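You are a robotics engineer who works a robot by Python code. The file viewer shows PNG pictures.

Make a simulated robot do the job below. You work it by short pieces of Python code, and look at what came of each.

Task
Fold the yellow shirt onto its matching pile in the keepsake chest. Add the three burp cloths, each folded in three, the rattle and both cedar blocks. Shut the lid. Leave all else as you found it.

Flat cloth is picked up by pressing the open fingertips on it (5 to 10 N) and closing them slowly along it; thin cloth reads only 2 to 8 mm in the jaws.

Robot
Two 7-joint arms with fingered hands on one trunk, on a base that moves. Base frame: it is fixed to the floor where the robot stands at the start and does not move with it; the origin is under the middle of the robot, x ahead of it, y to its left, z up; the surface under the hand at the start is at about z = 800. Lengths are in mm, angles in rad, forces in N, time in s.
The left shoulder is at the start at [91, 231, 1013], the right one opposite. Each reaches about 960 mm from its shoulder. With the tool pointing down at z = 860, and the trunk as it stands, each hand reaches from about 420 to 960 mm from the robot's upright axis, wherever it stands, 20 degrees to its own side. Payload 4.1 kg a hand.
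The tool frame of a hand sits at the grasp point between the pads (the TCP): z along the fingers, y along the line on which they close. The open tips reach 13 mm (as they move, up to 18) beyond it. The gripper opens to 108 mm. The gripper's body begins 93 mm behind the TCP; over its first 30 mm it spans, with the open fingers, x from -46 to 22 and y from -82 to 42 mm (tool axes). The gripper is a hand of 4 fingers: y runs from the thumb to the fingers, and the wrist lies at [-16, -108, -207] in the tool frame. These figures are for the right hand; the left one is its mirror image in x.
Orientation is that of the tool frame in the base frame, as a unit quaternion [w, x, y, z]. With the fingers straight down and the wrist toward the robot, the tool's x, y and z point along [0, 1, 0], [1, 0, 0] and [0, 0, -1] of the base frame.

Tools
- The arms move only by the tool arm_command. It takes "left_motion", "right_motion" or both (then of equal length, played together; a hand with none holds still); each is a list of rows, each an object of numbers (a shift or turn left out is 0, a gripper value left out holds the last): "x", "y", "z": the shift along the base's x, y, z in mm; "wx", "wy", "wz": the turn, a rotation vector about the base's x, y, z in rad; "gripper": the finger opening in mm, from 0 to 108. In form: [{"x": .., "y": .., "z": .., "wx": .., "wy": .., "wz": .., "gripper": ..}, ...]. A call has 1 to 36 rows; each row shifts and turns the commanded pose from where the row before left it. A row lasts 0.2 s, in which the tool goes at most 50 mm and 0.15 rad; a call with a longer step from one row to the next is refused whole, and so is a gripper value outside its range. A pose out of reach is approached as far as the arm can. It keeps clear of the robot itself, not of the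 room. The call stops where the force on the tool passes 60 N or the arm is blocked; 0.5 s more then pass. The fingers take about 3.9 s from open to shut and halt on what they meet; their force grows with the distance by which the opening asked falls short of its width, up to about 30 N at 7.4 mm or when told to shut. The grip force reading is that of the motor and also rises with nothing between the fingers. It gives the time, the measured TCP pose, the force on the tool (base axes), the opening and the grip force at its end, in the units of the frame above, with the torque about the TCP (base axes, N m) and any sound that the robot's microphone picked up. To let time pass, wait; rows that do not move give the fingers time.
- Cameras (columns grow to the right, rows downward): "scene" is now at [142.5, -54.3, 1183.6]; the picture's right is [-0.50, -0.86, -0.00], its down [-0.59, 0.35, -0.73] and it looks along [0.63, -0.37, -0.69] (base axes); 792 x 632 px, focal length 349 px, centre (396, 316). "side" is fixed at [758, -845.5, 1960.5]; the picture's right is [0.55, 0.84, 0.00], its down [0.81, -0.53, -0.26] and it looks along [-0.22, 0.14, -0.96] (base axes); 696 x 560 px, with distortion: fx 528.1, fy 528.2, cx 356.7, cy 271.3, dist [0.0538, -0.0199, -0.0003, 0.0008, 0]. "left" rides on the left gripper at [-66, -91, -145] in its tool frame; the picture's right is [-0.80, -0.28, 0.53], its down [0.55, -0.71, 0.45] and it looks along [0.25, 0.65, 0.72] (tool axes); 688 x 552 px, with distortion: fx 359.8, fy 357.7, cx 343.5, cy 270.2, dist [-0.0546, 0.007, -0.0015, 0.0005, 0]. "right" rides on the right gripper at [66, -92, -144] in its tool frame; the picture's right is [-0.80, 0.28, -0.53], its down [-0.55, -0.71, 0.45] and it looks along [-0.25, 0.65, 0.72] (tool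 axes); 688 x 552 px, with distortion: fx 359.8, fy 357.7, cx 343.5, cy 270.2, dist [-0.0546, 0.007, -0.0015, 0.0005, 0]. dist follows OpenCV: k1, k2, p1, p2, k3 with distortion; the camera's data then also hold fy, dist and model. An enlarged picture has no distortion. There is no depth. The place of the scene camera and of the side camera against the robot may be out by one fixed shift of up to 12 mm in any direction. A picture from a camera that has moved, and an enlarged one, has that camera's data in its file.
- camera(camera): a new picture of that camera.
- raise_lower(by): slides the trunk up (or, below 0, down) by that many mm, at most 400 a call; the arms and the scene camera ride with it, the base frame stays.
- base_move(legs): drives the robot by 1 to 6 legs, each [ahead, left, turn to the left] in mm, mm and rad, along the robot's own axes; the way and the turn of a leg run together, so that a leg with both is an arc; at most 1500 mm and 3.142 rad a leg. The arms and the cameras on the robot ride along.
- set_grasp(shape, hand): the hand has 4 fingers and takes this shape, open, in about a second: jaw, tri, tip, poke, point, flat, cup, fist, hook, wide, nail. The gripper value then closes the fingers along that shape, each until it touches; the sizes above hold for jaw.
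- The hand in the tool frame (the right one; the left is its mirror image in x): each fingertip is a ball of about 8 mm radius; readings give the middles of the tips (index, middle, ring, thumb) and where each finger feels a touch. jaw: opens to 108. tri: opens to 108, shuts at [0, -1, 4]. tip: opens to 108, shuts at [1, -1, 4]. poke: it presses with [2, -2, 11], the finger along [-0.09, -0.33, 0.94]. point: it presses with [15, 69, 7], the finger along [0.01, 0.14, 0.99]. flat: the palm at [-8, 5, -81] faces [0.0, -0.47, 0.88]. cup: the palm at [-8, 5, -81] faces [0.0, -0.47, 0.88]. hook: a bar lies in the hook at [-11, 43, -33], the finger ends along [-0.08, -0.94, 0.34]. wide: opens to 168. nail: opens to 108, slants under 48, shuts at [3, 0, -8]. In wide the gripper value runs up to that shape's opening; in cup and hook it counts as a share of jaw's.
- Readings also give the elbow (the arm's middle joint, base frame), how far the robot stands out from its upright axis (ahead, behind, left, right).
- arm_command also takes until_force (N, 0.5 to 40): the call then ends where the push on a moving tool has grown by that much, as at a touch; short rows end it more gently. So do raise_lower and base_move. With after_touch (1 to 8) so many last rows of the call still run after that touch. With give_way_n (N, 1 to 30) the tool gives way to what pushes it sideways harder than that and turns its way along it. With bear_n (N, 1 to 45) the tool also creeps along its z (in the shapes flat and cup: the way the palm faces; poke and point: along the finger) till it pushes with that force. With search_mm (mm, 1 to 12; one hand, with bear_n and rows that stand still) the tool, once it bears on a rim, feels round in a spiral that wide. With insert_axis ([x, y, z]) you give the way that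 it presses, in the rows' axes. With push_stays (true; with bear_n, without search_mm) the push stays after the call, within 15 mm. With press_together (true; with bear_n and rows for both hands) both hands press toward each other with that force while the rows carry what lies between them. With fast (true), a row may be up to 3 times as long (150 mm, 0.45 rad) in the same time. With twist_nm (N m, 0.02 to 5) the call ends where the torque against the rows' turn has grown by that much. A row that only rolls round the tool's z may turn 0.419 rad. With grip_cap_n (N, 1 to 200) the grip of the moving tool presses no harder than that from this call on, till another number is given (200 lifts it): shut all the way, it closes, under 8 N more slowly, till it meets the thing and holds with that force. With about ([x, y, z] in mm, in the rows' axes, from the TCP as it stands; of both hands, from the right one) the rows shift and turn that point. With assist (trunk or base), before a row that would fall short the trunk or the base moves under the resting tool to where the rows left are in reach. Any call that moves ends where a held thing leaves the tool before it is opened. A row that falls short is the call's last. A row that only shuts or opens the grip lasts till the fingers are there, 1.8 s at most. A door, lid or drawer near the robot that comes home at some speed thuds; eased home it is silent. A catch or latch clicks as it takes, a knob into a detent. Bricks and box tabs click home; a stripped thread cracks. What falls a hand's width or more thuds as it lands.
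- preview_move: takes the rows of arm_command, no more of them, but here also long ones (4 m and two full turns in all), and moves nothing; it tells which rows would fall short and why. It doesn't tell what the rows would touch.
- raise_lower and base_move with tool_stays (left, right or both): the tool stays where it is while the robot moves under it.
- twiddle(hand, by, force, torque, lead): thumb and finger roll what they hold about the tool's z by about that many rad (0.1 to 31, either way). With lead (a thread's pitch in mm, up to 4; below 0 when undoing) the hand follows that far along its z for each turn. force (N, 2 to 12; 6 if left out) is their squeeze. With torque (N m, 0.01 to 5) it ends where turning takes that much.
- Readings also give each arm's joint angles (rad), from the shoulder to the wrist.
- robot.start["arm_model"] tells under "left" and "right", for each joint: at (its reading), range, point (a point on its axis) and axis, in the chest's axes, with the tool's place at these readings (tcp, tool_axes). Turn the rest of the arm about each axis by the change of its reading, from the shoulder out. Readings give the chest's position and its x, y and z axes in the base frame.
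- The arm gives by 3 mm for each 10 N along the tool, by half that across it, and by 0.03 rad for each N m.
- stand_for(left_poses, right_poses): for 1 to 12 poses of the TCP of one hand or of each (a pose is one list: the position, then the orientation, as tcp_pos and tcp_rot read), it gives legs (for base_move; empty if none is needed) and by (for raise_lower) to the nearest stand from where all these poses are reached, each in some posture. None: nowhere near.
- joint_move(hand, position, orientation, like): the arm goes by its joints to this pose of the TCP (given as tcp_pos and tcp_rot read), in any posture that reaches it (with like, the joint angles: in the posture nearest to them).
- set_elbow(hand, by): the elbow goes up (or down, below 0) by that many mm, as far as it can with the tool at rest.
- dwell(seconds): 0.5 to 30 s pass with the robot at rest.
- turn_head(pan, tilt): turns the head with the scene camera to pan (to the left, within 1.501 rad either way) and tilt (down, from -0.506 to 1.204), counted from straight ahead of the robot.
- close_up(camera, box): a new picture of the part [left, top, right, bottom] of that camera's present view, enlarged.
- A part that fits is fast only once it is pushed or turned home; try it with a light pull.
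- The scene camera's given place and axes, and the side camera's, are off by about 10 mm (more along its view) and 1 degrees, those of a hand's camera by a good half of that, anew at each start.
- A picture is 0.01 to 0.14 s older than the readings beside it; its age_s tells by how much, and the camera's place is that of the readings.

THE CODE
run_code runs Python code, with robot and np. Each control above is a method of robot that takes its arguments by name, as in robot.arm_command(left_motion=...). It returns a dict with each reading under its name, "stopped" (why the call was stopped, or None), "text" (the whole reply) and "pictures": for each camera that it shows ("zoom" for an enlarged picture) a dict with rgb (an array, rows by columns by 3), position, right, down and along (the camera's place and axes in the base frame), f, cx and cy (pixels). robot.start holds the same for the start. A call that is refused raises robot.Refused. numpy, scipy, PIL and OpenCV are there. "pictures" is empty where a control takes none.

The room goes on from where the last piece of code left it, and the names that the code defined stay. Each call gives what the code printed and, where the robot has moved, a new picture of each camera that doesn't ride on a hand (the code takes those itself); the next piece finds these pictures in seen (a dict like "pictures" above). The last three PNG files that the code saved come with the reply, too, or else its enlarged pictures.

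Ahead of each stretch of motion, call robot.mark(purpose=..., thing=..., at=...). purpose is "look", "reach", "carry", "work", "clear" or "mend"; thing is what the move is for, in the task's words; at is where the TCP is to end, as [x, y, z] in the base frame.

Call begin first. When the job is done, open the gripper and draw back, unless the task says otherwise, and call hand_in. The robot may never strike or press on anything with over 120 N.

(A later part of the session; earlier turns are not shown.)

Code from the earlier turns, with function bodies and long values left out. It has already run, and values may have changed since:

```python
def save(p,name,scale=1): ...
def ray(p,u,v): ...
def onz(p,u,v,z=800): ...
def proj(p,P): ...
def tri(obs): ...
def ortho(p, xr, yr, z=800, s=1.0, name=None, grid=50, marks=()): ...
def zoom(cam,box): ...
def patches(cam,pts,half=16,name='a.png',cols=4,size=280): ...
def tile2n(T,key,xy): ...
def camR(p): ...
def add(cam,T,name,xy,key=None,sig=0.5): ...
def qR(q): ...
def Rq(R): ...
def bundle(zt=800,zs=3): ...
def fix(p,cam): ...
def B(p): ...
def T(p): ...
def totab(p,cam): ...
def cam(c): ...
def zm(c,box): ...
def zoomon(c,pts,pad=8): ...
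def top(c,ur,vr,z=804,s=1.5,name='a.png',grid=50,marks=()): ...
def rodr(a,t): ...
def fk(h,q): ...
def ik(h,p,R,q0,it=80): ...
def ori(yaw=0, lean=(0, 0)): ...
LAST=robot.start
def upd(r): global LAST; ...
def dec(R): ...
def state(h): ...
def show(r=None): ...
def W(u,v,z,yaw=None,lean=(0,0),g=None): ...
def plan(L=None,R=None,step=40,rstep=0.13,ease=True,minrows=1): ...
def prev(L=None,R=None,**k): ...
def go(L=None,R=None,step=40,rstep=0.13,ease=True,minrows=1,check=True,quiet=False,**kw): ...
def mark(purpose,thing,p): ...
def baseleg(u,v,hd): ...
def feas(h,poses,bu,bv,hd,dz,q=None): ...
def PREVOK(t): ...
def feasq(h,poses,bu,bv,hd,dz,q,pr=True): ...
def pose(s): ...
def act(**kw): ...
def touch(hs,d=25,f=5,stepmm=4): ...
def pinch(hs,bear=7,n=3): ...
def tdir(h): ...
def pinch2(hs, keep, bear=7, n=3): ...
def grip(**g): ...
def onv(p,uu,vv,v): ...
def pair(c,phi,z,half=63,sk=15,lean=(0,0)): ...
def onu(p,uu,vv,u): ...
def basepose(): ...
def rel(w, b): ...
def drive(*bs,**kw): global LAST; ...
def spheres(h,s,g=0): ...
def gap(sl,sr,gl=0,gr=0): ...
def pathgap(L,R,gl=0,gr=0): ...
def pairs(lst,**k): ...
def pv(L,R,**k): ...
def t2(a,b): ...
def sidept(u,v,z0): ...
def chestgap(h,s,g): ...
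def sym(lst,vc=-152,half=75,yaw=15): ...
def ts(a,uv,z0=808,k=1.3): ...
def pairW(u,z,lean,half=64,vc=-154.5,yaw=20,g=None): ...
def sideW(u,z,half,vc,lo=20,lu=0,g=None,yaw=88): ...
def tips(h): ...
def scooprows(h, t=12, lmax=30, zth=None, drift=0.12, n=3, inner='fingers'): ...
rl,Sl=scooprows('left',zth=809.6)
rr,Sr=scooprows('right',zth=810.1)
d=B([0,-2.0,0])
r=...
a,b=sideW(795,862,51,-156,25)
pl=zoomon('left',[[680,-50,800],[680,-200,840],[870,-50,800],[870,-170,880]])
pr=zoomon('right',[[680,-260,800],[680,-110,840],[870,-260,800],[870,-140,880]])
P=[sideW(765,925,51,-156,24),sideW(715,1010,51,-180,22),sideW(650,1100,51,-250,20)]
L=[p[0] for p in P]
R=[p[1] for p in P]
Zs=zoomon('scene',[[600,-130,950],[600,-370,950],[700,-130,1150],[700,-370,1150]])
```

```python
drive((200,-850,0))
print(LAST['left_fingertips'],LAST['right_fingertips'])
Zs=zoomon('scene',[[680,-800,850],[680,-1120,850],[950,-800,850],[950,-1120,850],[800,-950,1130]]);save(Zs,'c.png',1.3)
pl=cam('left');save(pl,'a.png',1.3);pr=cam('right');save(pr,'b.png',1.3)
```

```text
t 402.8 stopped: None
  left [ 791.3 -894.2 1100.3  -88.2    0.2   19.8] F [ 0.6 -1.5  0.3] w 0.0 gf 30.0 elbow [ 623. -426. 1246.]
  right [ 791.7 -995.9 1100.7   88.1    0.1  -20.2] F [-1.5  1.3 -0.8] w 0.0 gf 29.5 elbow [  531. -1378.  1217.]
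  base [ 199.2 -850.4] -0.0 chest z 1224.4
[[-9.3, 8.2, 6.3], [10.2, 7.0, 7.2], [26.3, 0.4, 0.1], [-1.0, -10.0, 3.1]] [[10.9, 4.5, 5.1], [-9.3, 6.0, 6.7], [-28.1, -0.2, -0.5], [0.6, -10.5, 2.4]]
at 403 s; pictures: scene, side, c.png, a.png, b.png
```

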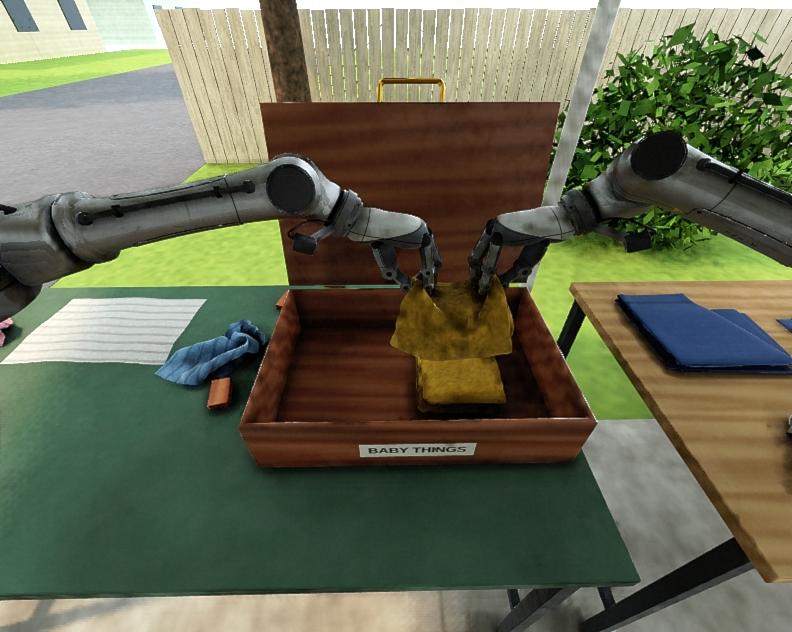

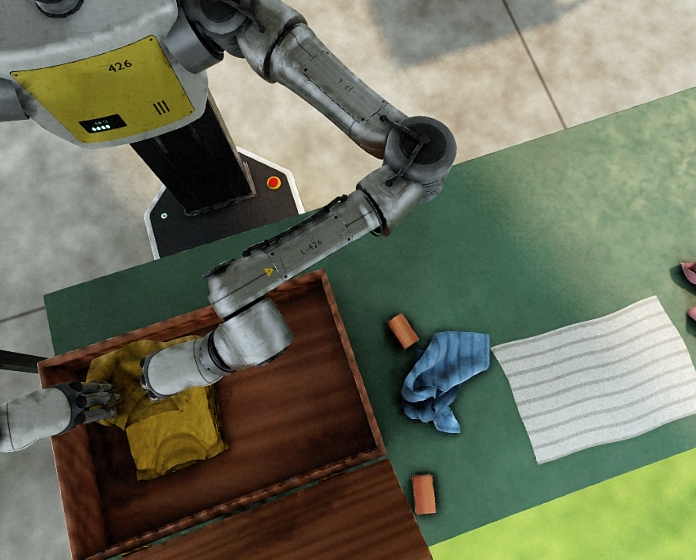

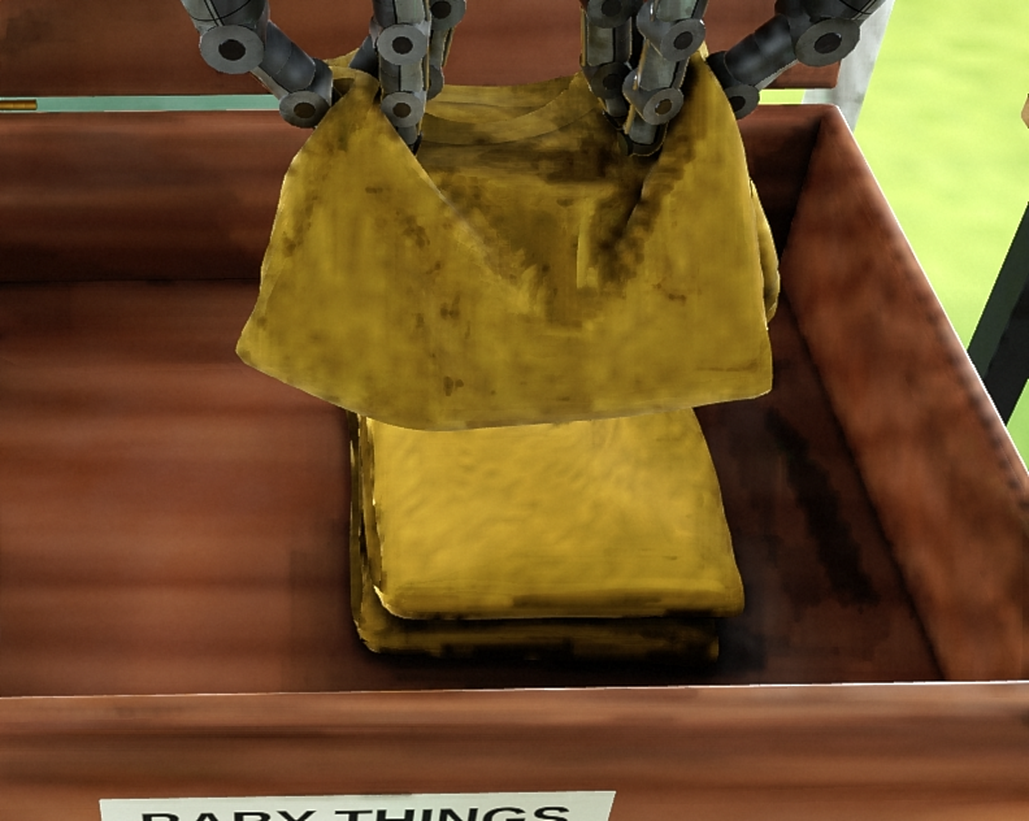

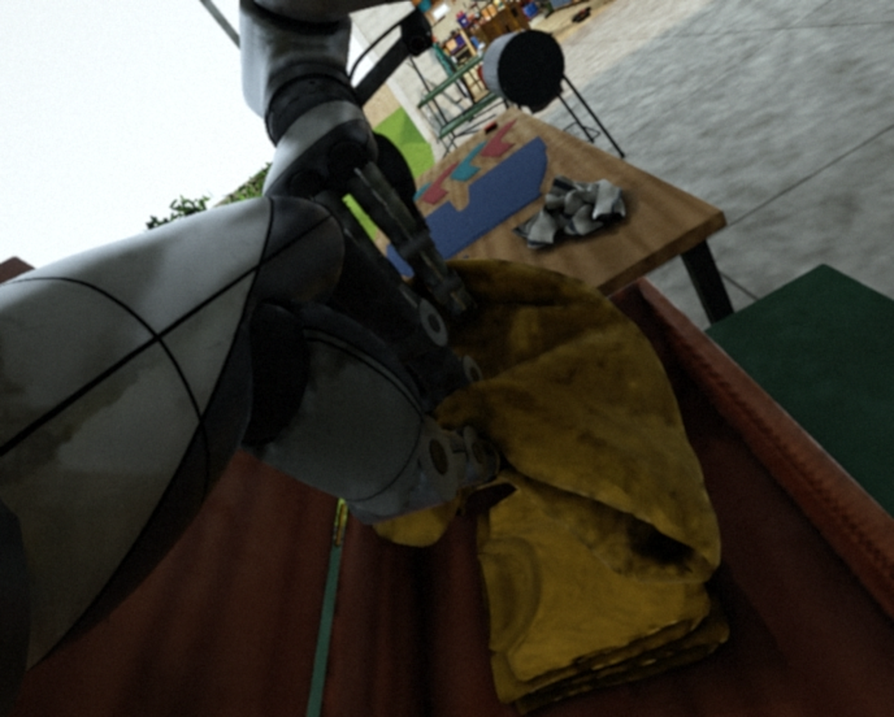

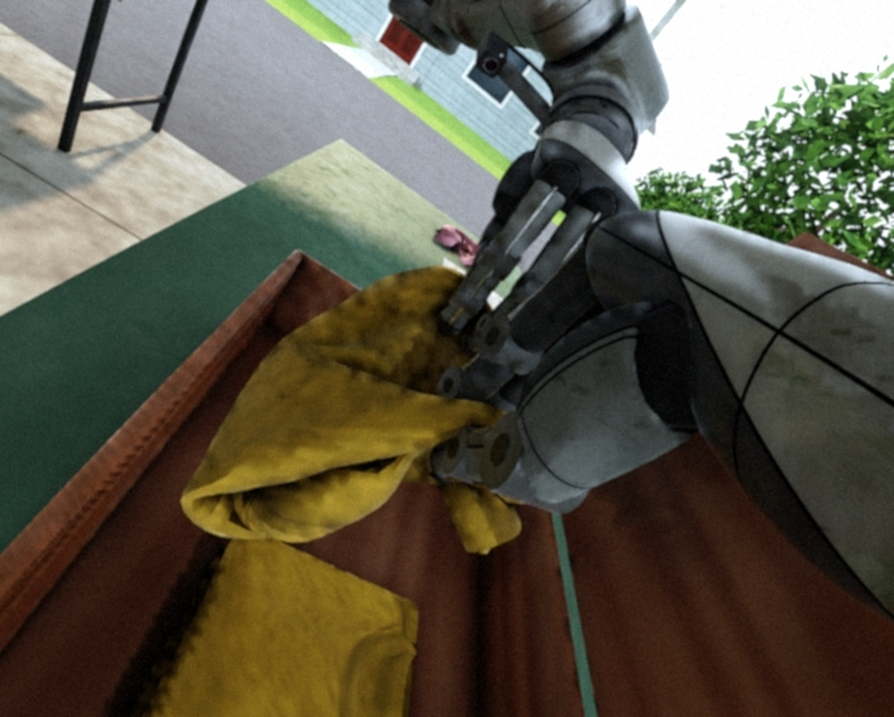

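```python
k=1.3
print('L corner',tri([(Zs,237/k,350/k),(pl,714/k,572/k)]))
print('R corner',tri([(Zs,771/k,390/k),(pr,184/k,500/k)]))
print('mid',tri([(Zs,430/k,428/k),(pr,288/k,338/k)]))
for z in (842,848): print(z,[onz(Zs,x/k,y/k,z).round() for x,y in [(378,600),(744,604),(560,612)]])
print([onz(Zs,x/k,y/k,820).round() for x,y in [(358,640),(720,650)]])
print([onz(pl,x/k,y/k,848).round() for x,y in [(500,700),(710,612)]],[onz(pr,x/k,y/k,848).round() for x,y in [(230,540),(416,603)]])
```

```text
L corner (array([ 733.73195421, -847.29883523, 1043.60990985]), [1.4, 1.4])
R corner (array([  715.42383101, -1031.40249747,  1041.85612087]), [1.0, 1.0])
mid (array([ 710.48711477, -912.37370214, 1035.07563471]), [4.7, 4.7])
842 [array([ 776., -911.,  842.]), array([  771., -1078.,   842.]), array([ 768., -993.,  842.])]
848 [array([ 772., -910.,  848.]), array([  767., -1075.,   848.]), array([ 764., -992.,  848.])]
[array([ 770., -902.,  820.]), array([  762., -1069.,   820.])]
[array([ 925., -912.,  848.]), array([ 757., -918.,  848.])] [array([ 756., -920.,  848.]), array([ 928., -903.,  848.])]
at 403 s; pictures: none, as the robot has not moved
```

```python
def sw(u,z,lu=0,vc=-996,ll=22,lr=14,half=51,g=None):
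    return W(u,vc+half,z,-88,(lu,ll),g=g),W(u,vc-half,z,88,(lu,-lr),g=g)
P=[sw(815,1030,0,-985,21,17),sw(828,970),sw(832,940)]
L=[p[0] for p in P];R=[p[1] for p in P]
print(pathgap(L,R),pv(L,R,step=30),[chestgap('right',w['s'],0) for w in R],chestgap('right',sw(873,866)[1]['s'],40))
go(L=L,R=R,step=28)
Zs=zoomon('scene',[[700,-860,850],[700,-1120,850],[950,-860,850],[950,-1120,850],[830,-990,980]]);save(Zs,'c.png',1.3)
pl=cam('left');save(pl,'a.png',1.3);pr=cam('right');save(pr,'b.png',1.3)
```

```text
[(51, 2, 2), (49, 2, 2), (49, 2, 2)] (7, 'every row is in reach') [(137, 17), (86, 18), (64, 18)] (24, 19)
t 405.7 stopped: None
  left [ 832.5 -944.1  939.1  -88.2   -0.1   21.8] F [ 0.1 -1.4  0.8] w 0.0 gf 30.0 elbow [ 639. -491. 1140.]
  right [  832.  -1045.8   940.     88.      0.1   -14. ] F [-0.7  1.7 -0.2] w 0.0 gf 30.2 elbow [  538. -1361.  1151.]
  base [ 199.2 -850.3] -0.0 chest z 1224.0
at 406 s; pictures: scene, side, c.png, a.png, b.png
```

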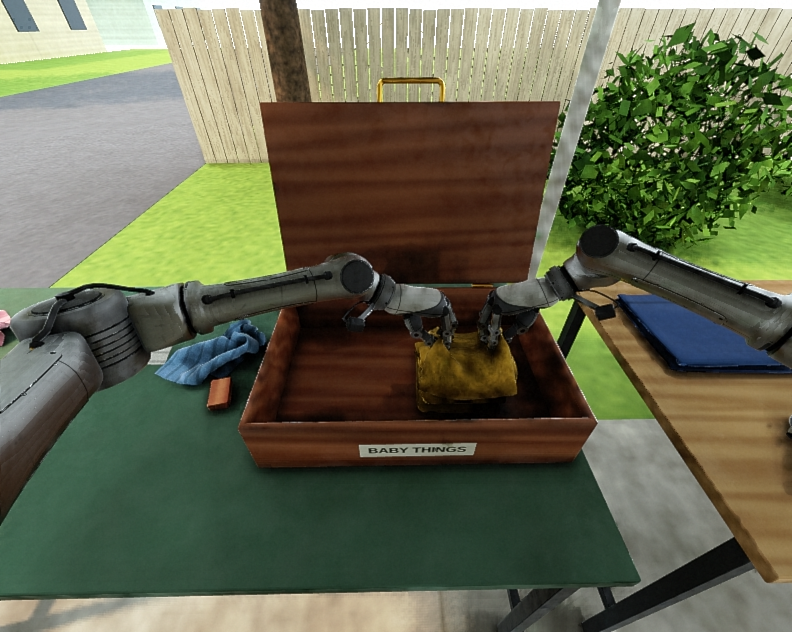

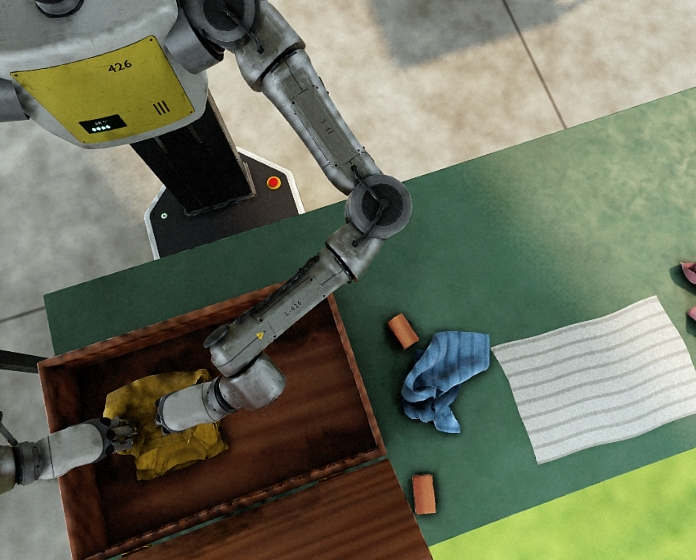

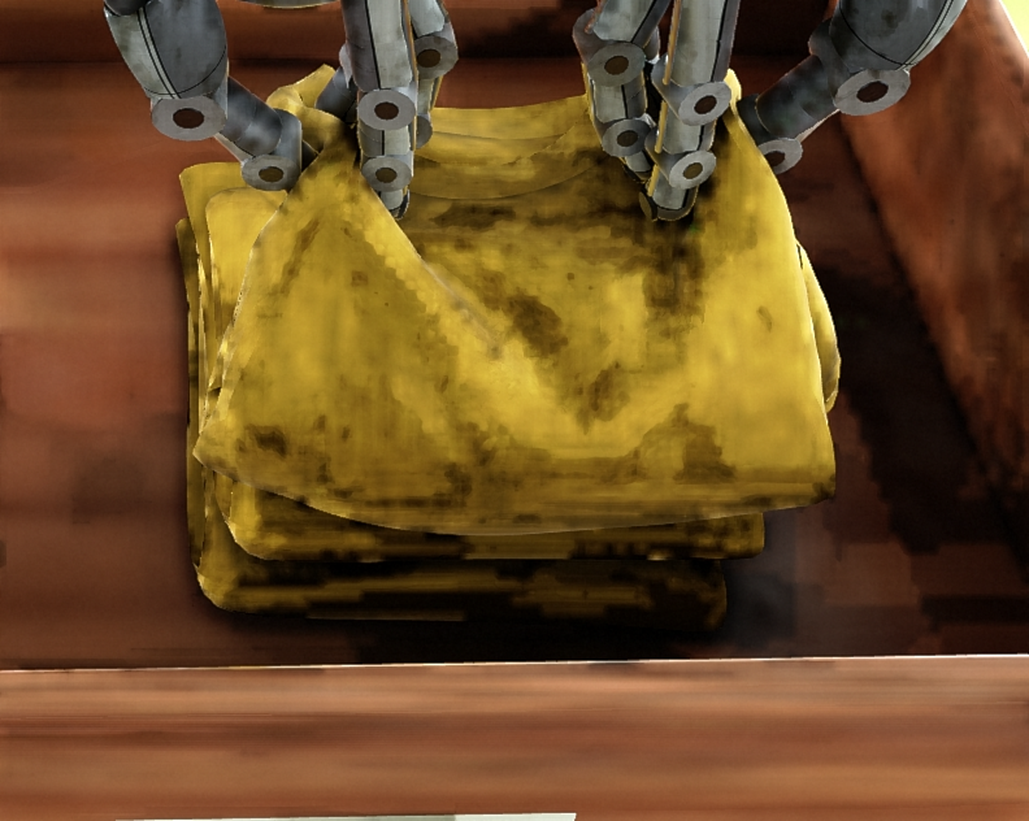

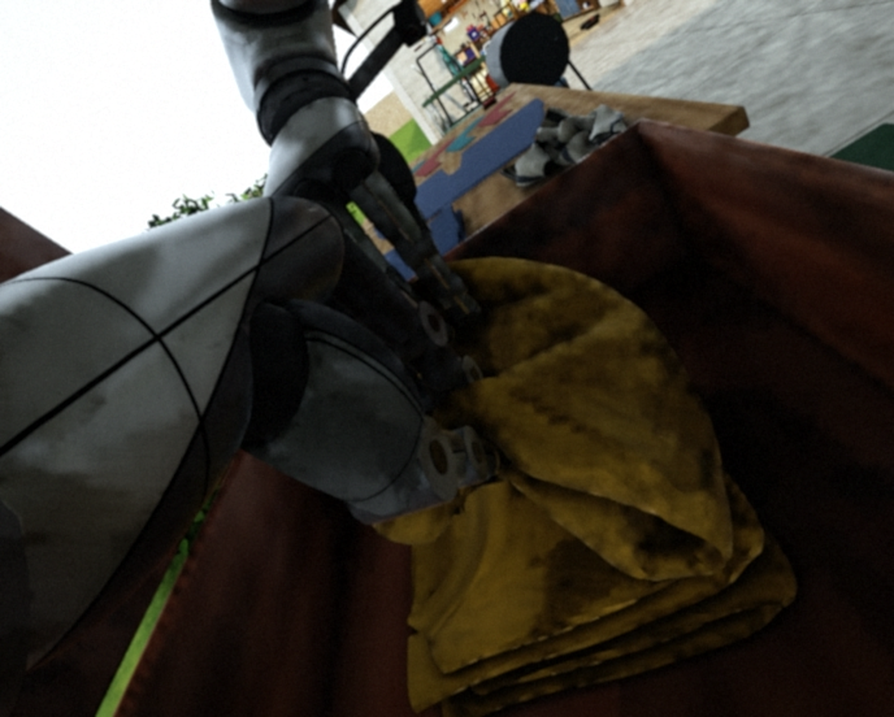

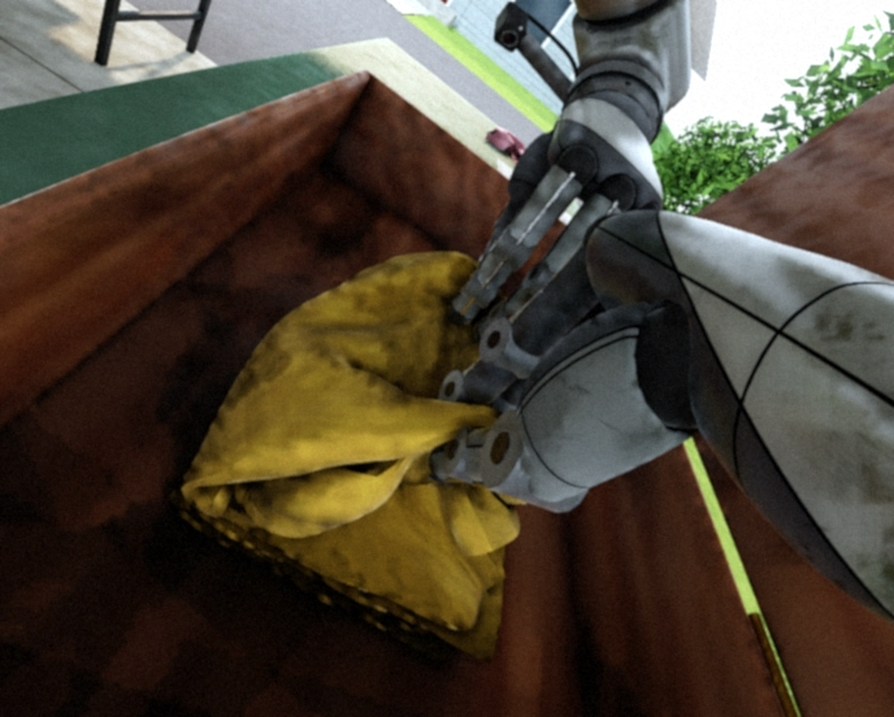

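```python
print('L corner',tri([(Zs,196/k,452/k),(pl,726/k,562/k)]))
print('R corner',tri([(Zs,833/k,493/k),(pr,184/k,490/k)]))
print('pile near L',tri([(Zs,238/k,535/k),(pl,762/k,545/k)]))
print('pile far L',tri([(Zs,181/k,170/k),(pl,410/k,710/k)]))
print('pile near R',onz(Zs,763/k,530/k,840).round(), 'far R',onz(pr,492/k,658/k,838).round())
print('mid fold',onz(Zs,480/k,533/k,868).round())
```

```text
L corner (array([ 770.58247891, -897.58103863,  887.43873952]), [1.9, 1.9])
R corner (array([  754.35620869, -1084.4781356 ,   887.37806887]), [0.1, 0.1])
pile near L (array([ 757.56434335, -910.32623864,  864.58846362]), [1.7, 1.7])
pile far L (array([ 918.24411906, -903.37660684,  858.30370338]), [1.8, 1.8])
pile near R [  776. -1079.   840.] far R [  933. -1073.   838.]
mid fold [ 756. -984.  868.]
at 406 s; pictures: none, as the robot has not moved
```

```python
P=[sw(838,928,-3,-995.5),sw(858,912,-6,-995.5),sw(872,893,-4,-995.5)]
L=[p[0] for p in P];R=[p[1] for p in P]
print(pv(L,R,step=14))
go(L=L,R=R,step=14)
Zs=zoomon('scene',[[700,-860,850],[700,-1120,850],[950,-860,850],[950,-1120,850],[830,-990,980]]);save(Zs,'c.png',1.3)
pl=cam('left');save(pl,'a.png',1.3);pr=cam('right');save(pr,'b.png',1.3)
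```

```text
(6, 'every row is in reach')
t 407.4 stopped: None
  left [ 871.2 -945.3  893.5  -87.6   -3.9   22.3] F [-1.2 -0.8  2.6] w 0.0 gf 30.2 elbow [ 635. -517. 1106.]
  right [  872.2 -1046.7   892.9    87.8    -4.4   -14. ] F [-1.6  0.4  1.6] w 0.0 gf 29.7 elbow [  552. -1336.  1121.]
  base [ 199.2 -850.3] -0.0 chest z 1224.1
at 408 s; pictures: scene, side, c.png, a.png, b.png
```

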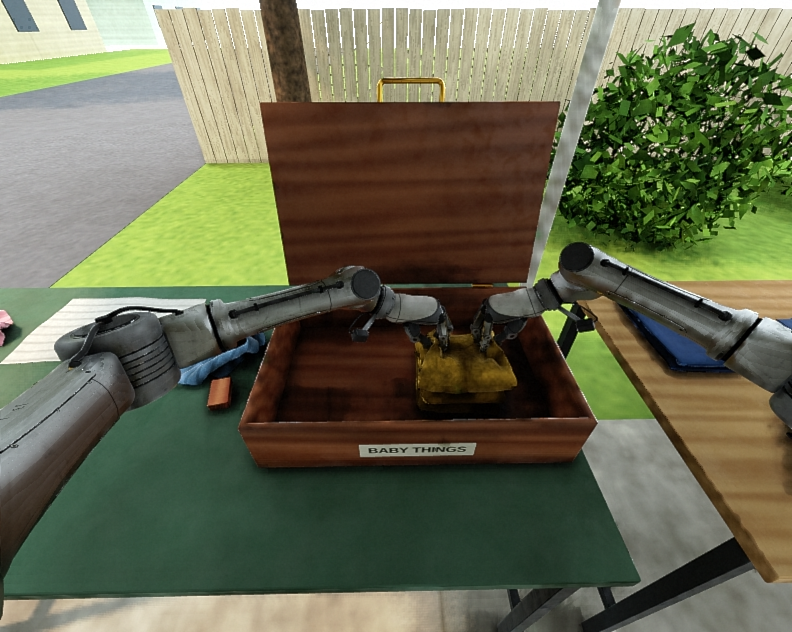

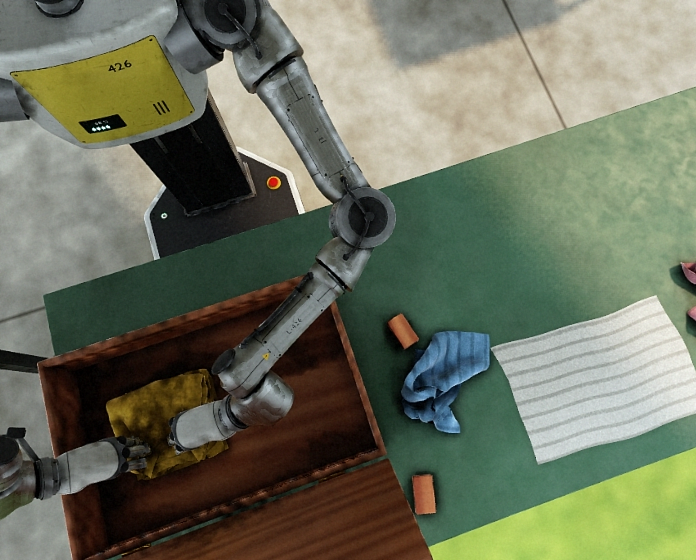

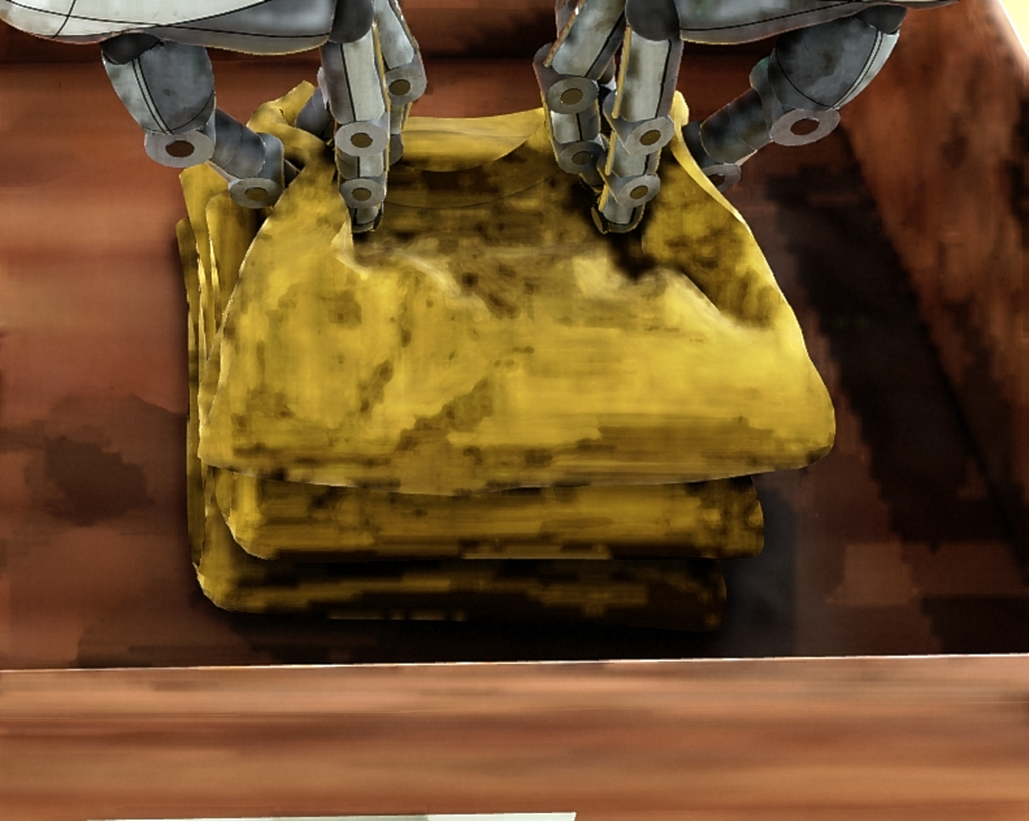

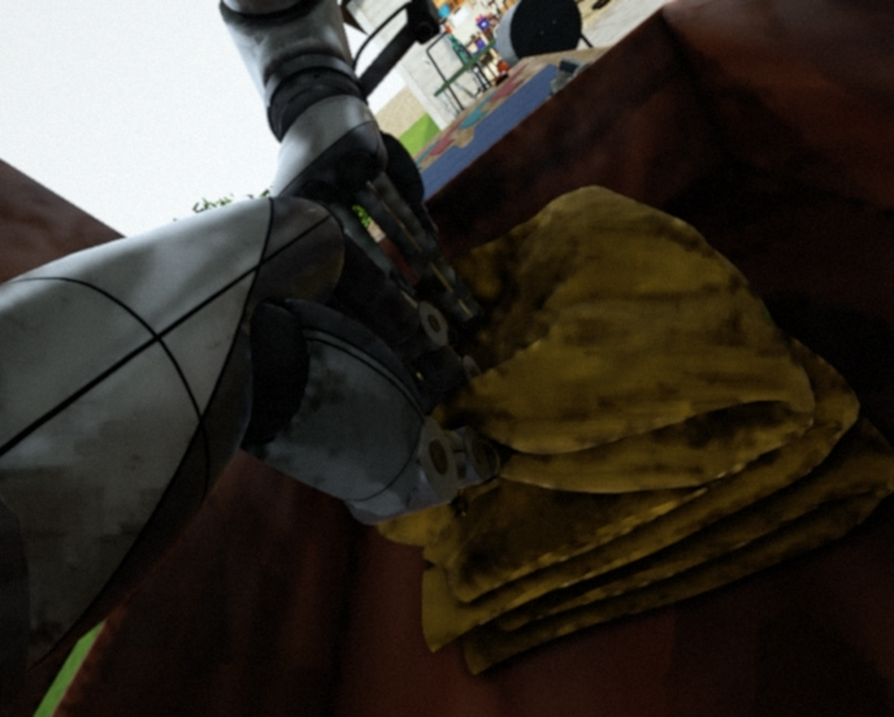

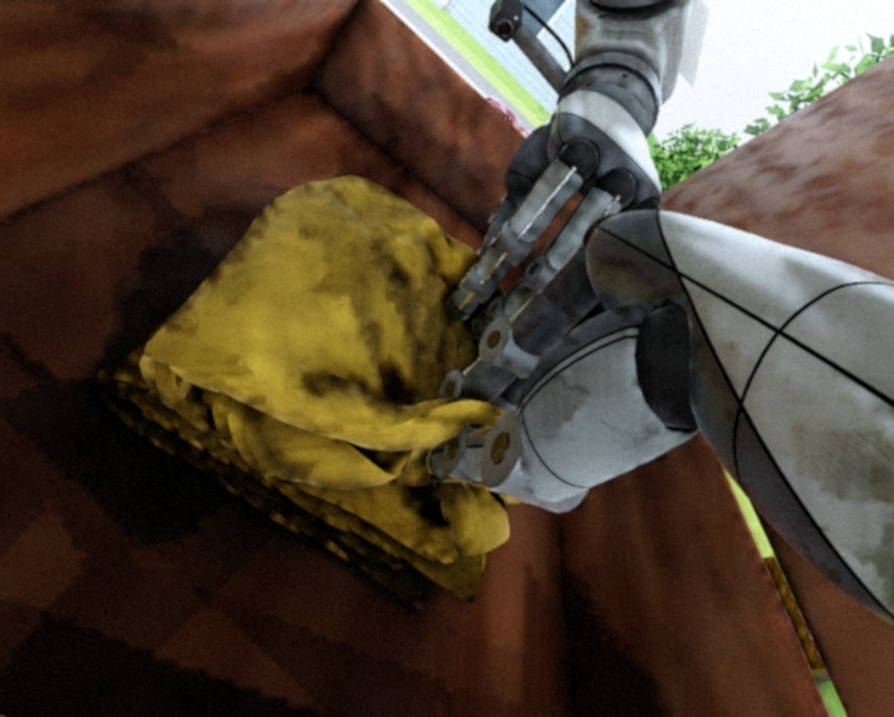

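```python
print('L corner',tri([(Zs,198/k,450/k),(pl,813/k,412/k)]))
print('R corner',tri([(Zs,833/k,440/k),(pr,141/k,362/k)]))
print('pile near L',tri([(Zs,238/k,535/k),(pl,858/k,410/k)]))
Zp=top('side',(700,1000),(-1140,-840),880,3,'b.png')
```

```text
L corner (array([ 773.09235629, -898.35358633,  884.47050318]), [2.2, 2.2])
R corner (array([  769.25890707, -1088.27375955,   891.9989874 ]), [0.6, 0.6])
pile near L (array([ 759.36037327, -910.30655159,  861.19451067]), [2.3, 2.3])
at 408 s; pictures: b.png
```

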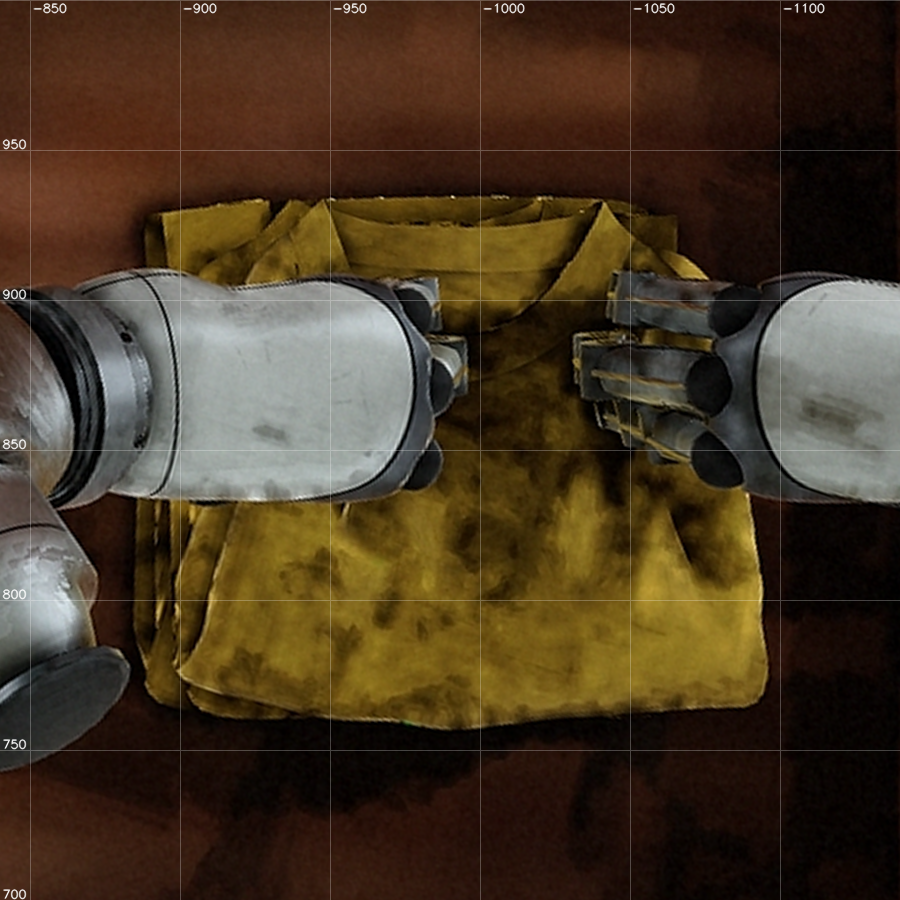

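```python
a,b=sw(873,884,-1,-988,20,13)
go(L=[a],R=[b],step=6,until_force=6)
Lr=[W(873,-922,886,-88,(0,16),g=40),W(873,-915,892,-88,(0,13)),W(868,-905,935,-88,(0,10)),W(850,-880,1010,-88,(0,8))]
Rr=[W(873,-1054,886,88,(0,-10),g=40),W(873,-1060,892,88,(0,-8)),W(868,-1066,935,88,(0,-8)),W(850,-1085,1010,88,(0,-8))]
print([chestgap('right',w['s'],40) for w in Rr])
mark('clear','folded yellow shirt',[850,-880,1010])
go(L=Lr[:1],R=Rr[:1],minrows=8,quiet=True)
go(L=Lr[1:],R=Rr[1:],step=25)
Zp=top('side',(700,1000),(-1140,-840),885,3,'b.png')
Zs=zoomon('scene',[[700,-860,850],[700,-1120,850],[950,-860,850],[950,-1120,850],[830,-990,980]]);save(Zs,'c.png',1.3)
pl=cam('left');save(pl,'a.png',1.3)
```

```text
t 409.6 stopped: stopped in row 4 (left hand): the force on the tool changed by as much as was asked; the commanded pose now lies on the row's line, as far along as the tool got
  left [ 873.  -938.6  886.8  -88.3   -1.2   20.2] F [-1.1 -3.3  5.6] w 0.0 gf 30.5 elbow [ 638. -525. 1108.]
  right [  873.5 -1040.2   886.4    88.4    -0.9   -12.9] F [-1.9  0.8  2.7] w 0.0 gf 30.1 elbow [  565. -1320.  1120.]
  base [ 199.2 -850.3] -0.0 chest z 1224.0
[(35, 18), (31, 18), (49, 17), (81, 16)]
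t 413.6 stopped: None
  left [ 849.5 -880.1 1009.7  -87.5    0.2    8.5] F [ 0.9 -1.2  0.5] w 41.8 gf 0.0 elbow [ 644. -471. 1216.]
  right [  850.1 -1085.4  1010.5    87.5    -0.1    -7.9] F [-1.   0.5  0.1] w 40.2 gf 0.0 elbow [  544. -1365.  1196.]
  base [ 199.2 -850.3] -0.0 chest z 1223.8
at 414 s; pictures: scene, side, b.png, c.png, a.png
```

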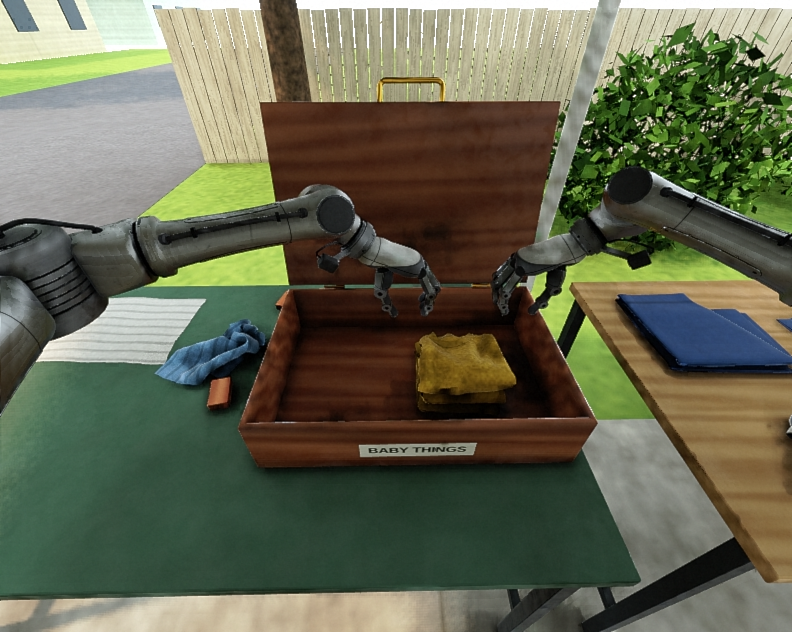

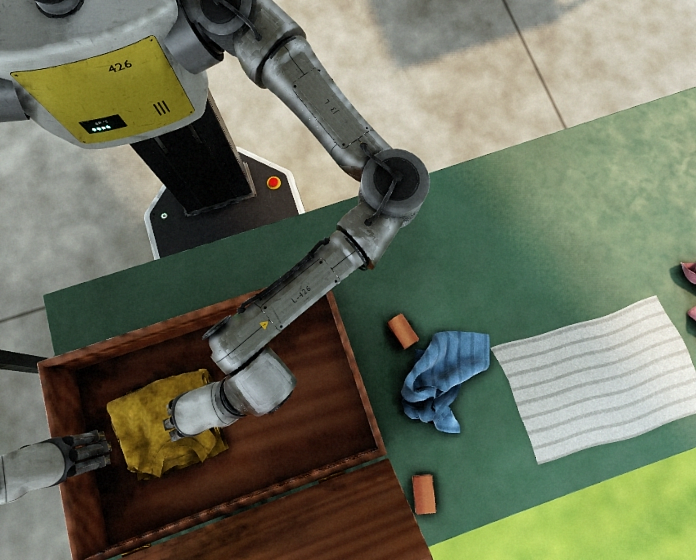

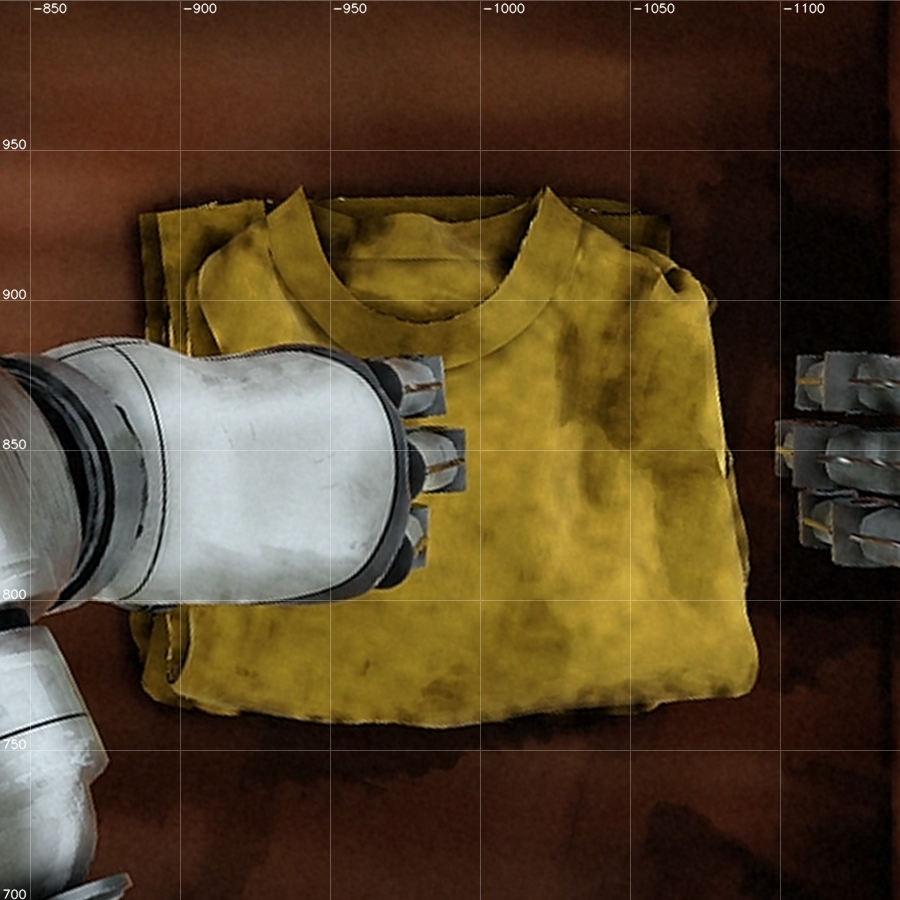

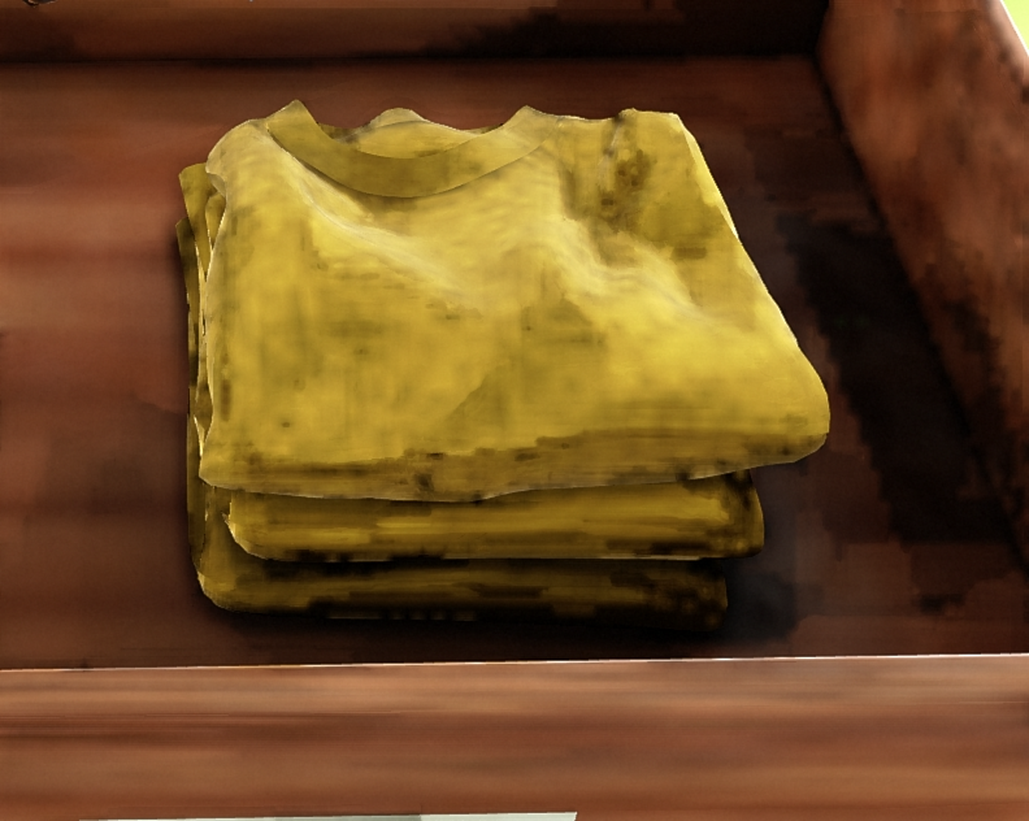

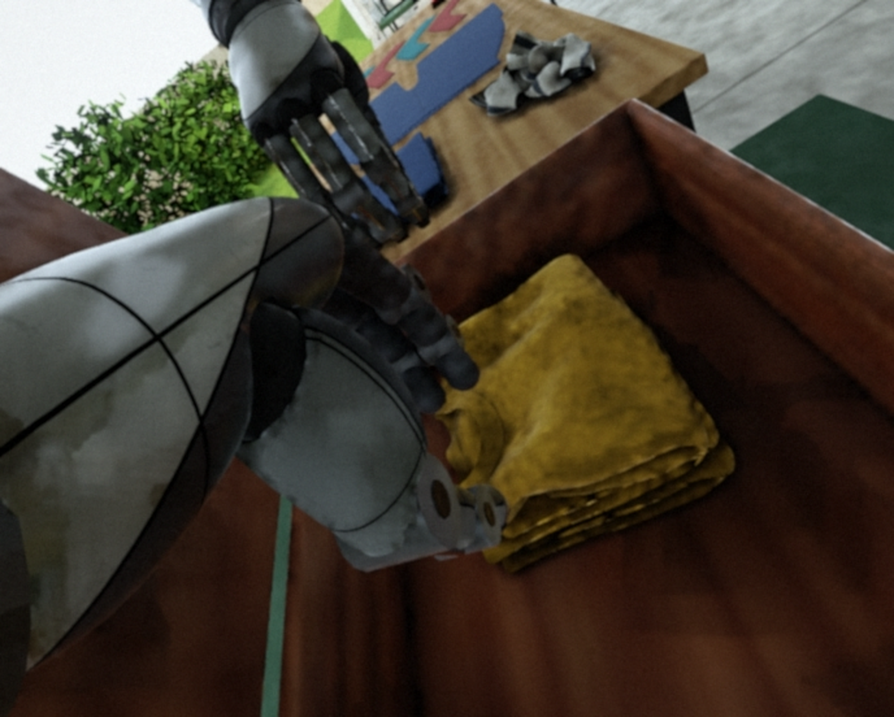

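```python
pr=zoomon('right',[[740,-880,890],[740,-1110,820],[950,-880,890],[950,-1110,820]]);save(pr,'a.png',1.3)
Zd=top('side',(760,1240),(-640,100),802,1.8,'b.png')
Zs=zoomon('scene',[[800,-270,800],[800,-600,800],[1100,-270,850],[1100,-600,850]]);save(Zs,'c.png',1.4)
```

```text
at 414 s; pictures: a.png, b.png, c.png
```

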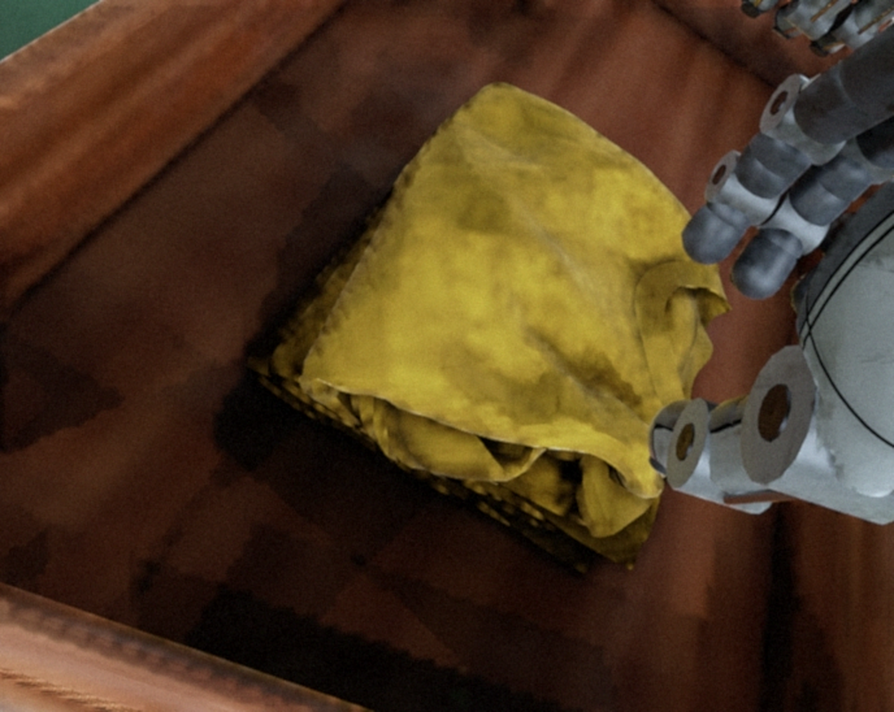

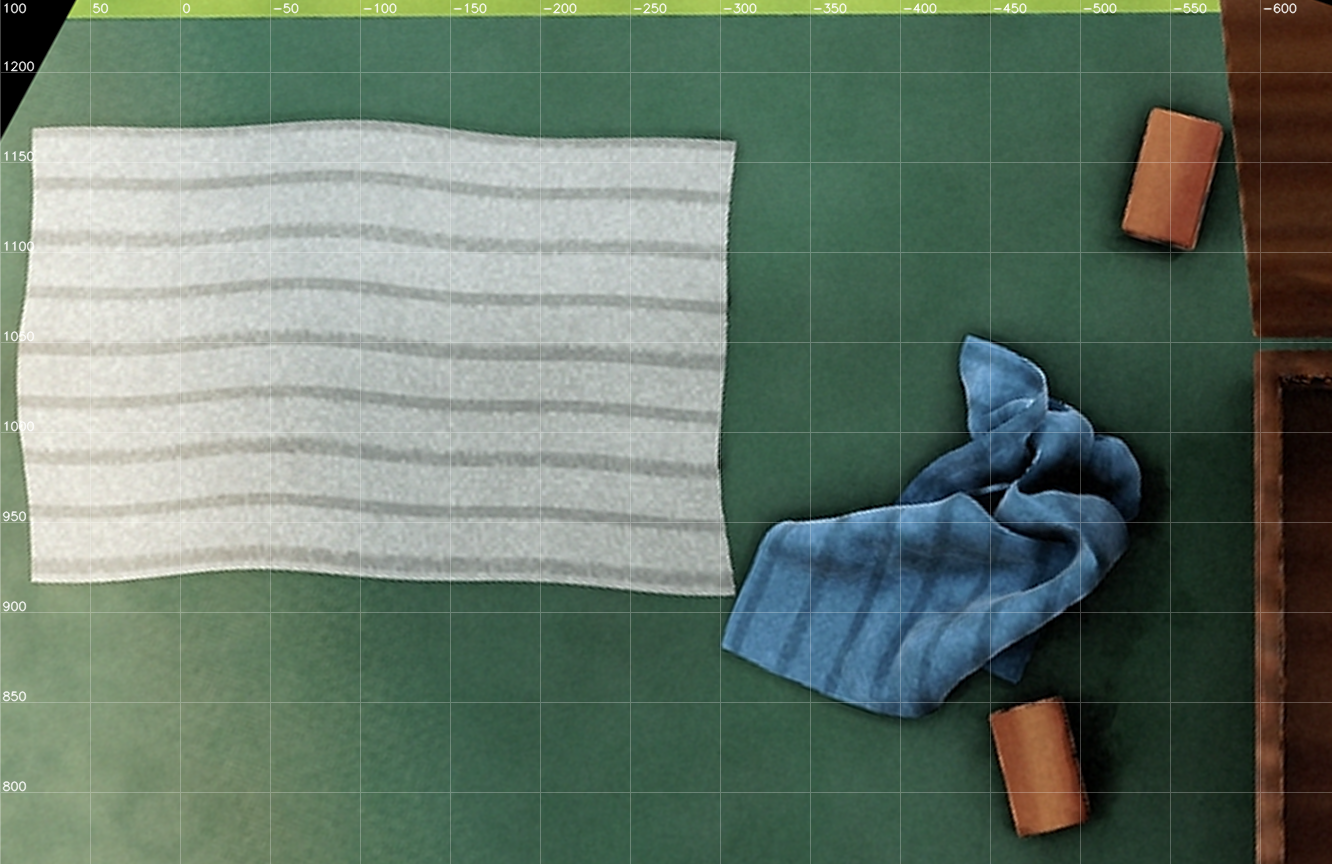

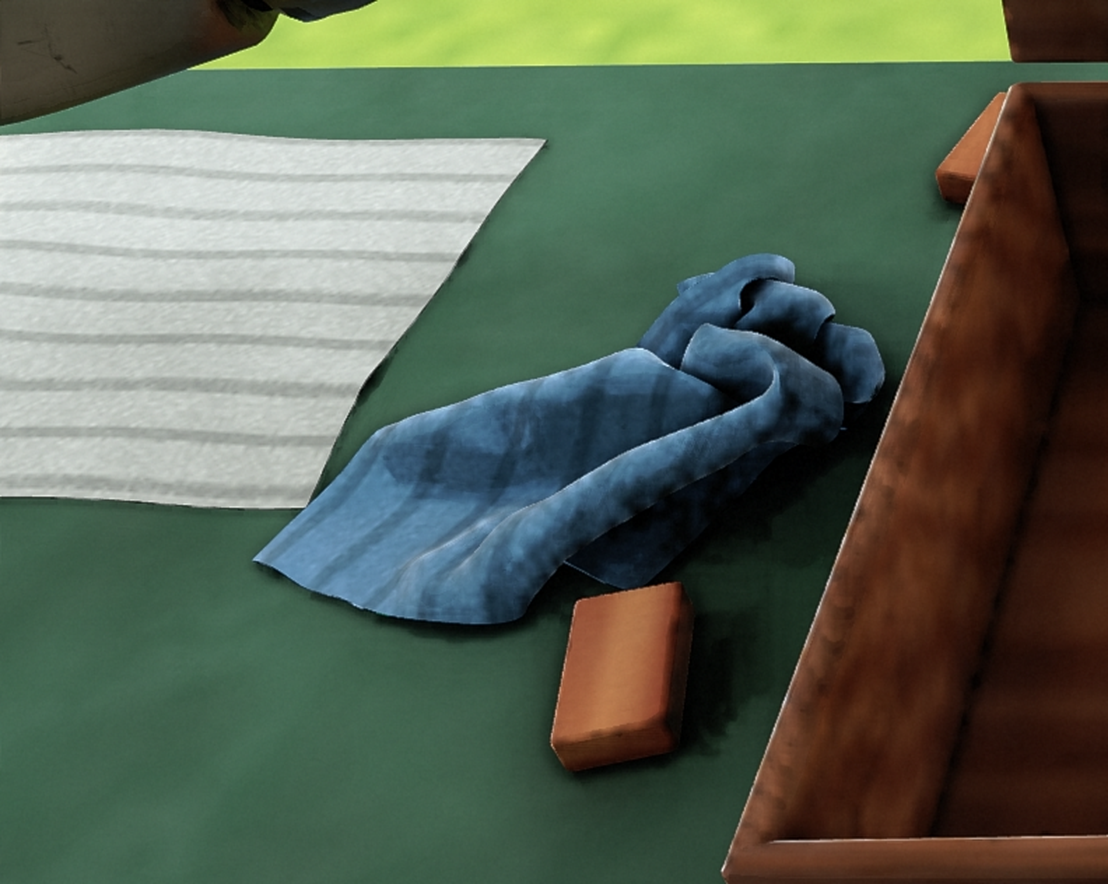

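```python
Zb=zm('side',[0,0,340,280]);save(Zb,'a.png',1.6)
print(Zb['position'],LAST['stands out'],LAST['chest position'],LAST['trunk travel left (down, up)'])
save(zm('scene',[0,440,792,632]),'b.png',1.4)
```

```text
[ 944.81830767 -627.3635529  1970.24732585] [720.0, 290.0, 450.0, 600.0] [-19.7, -872.6, 1223.8] [-731.0, 209.0]
at 414 s; pictures: a.png, b.png
```

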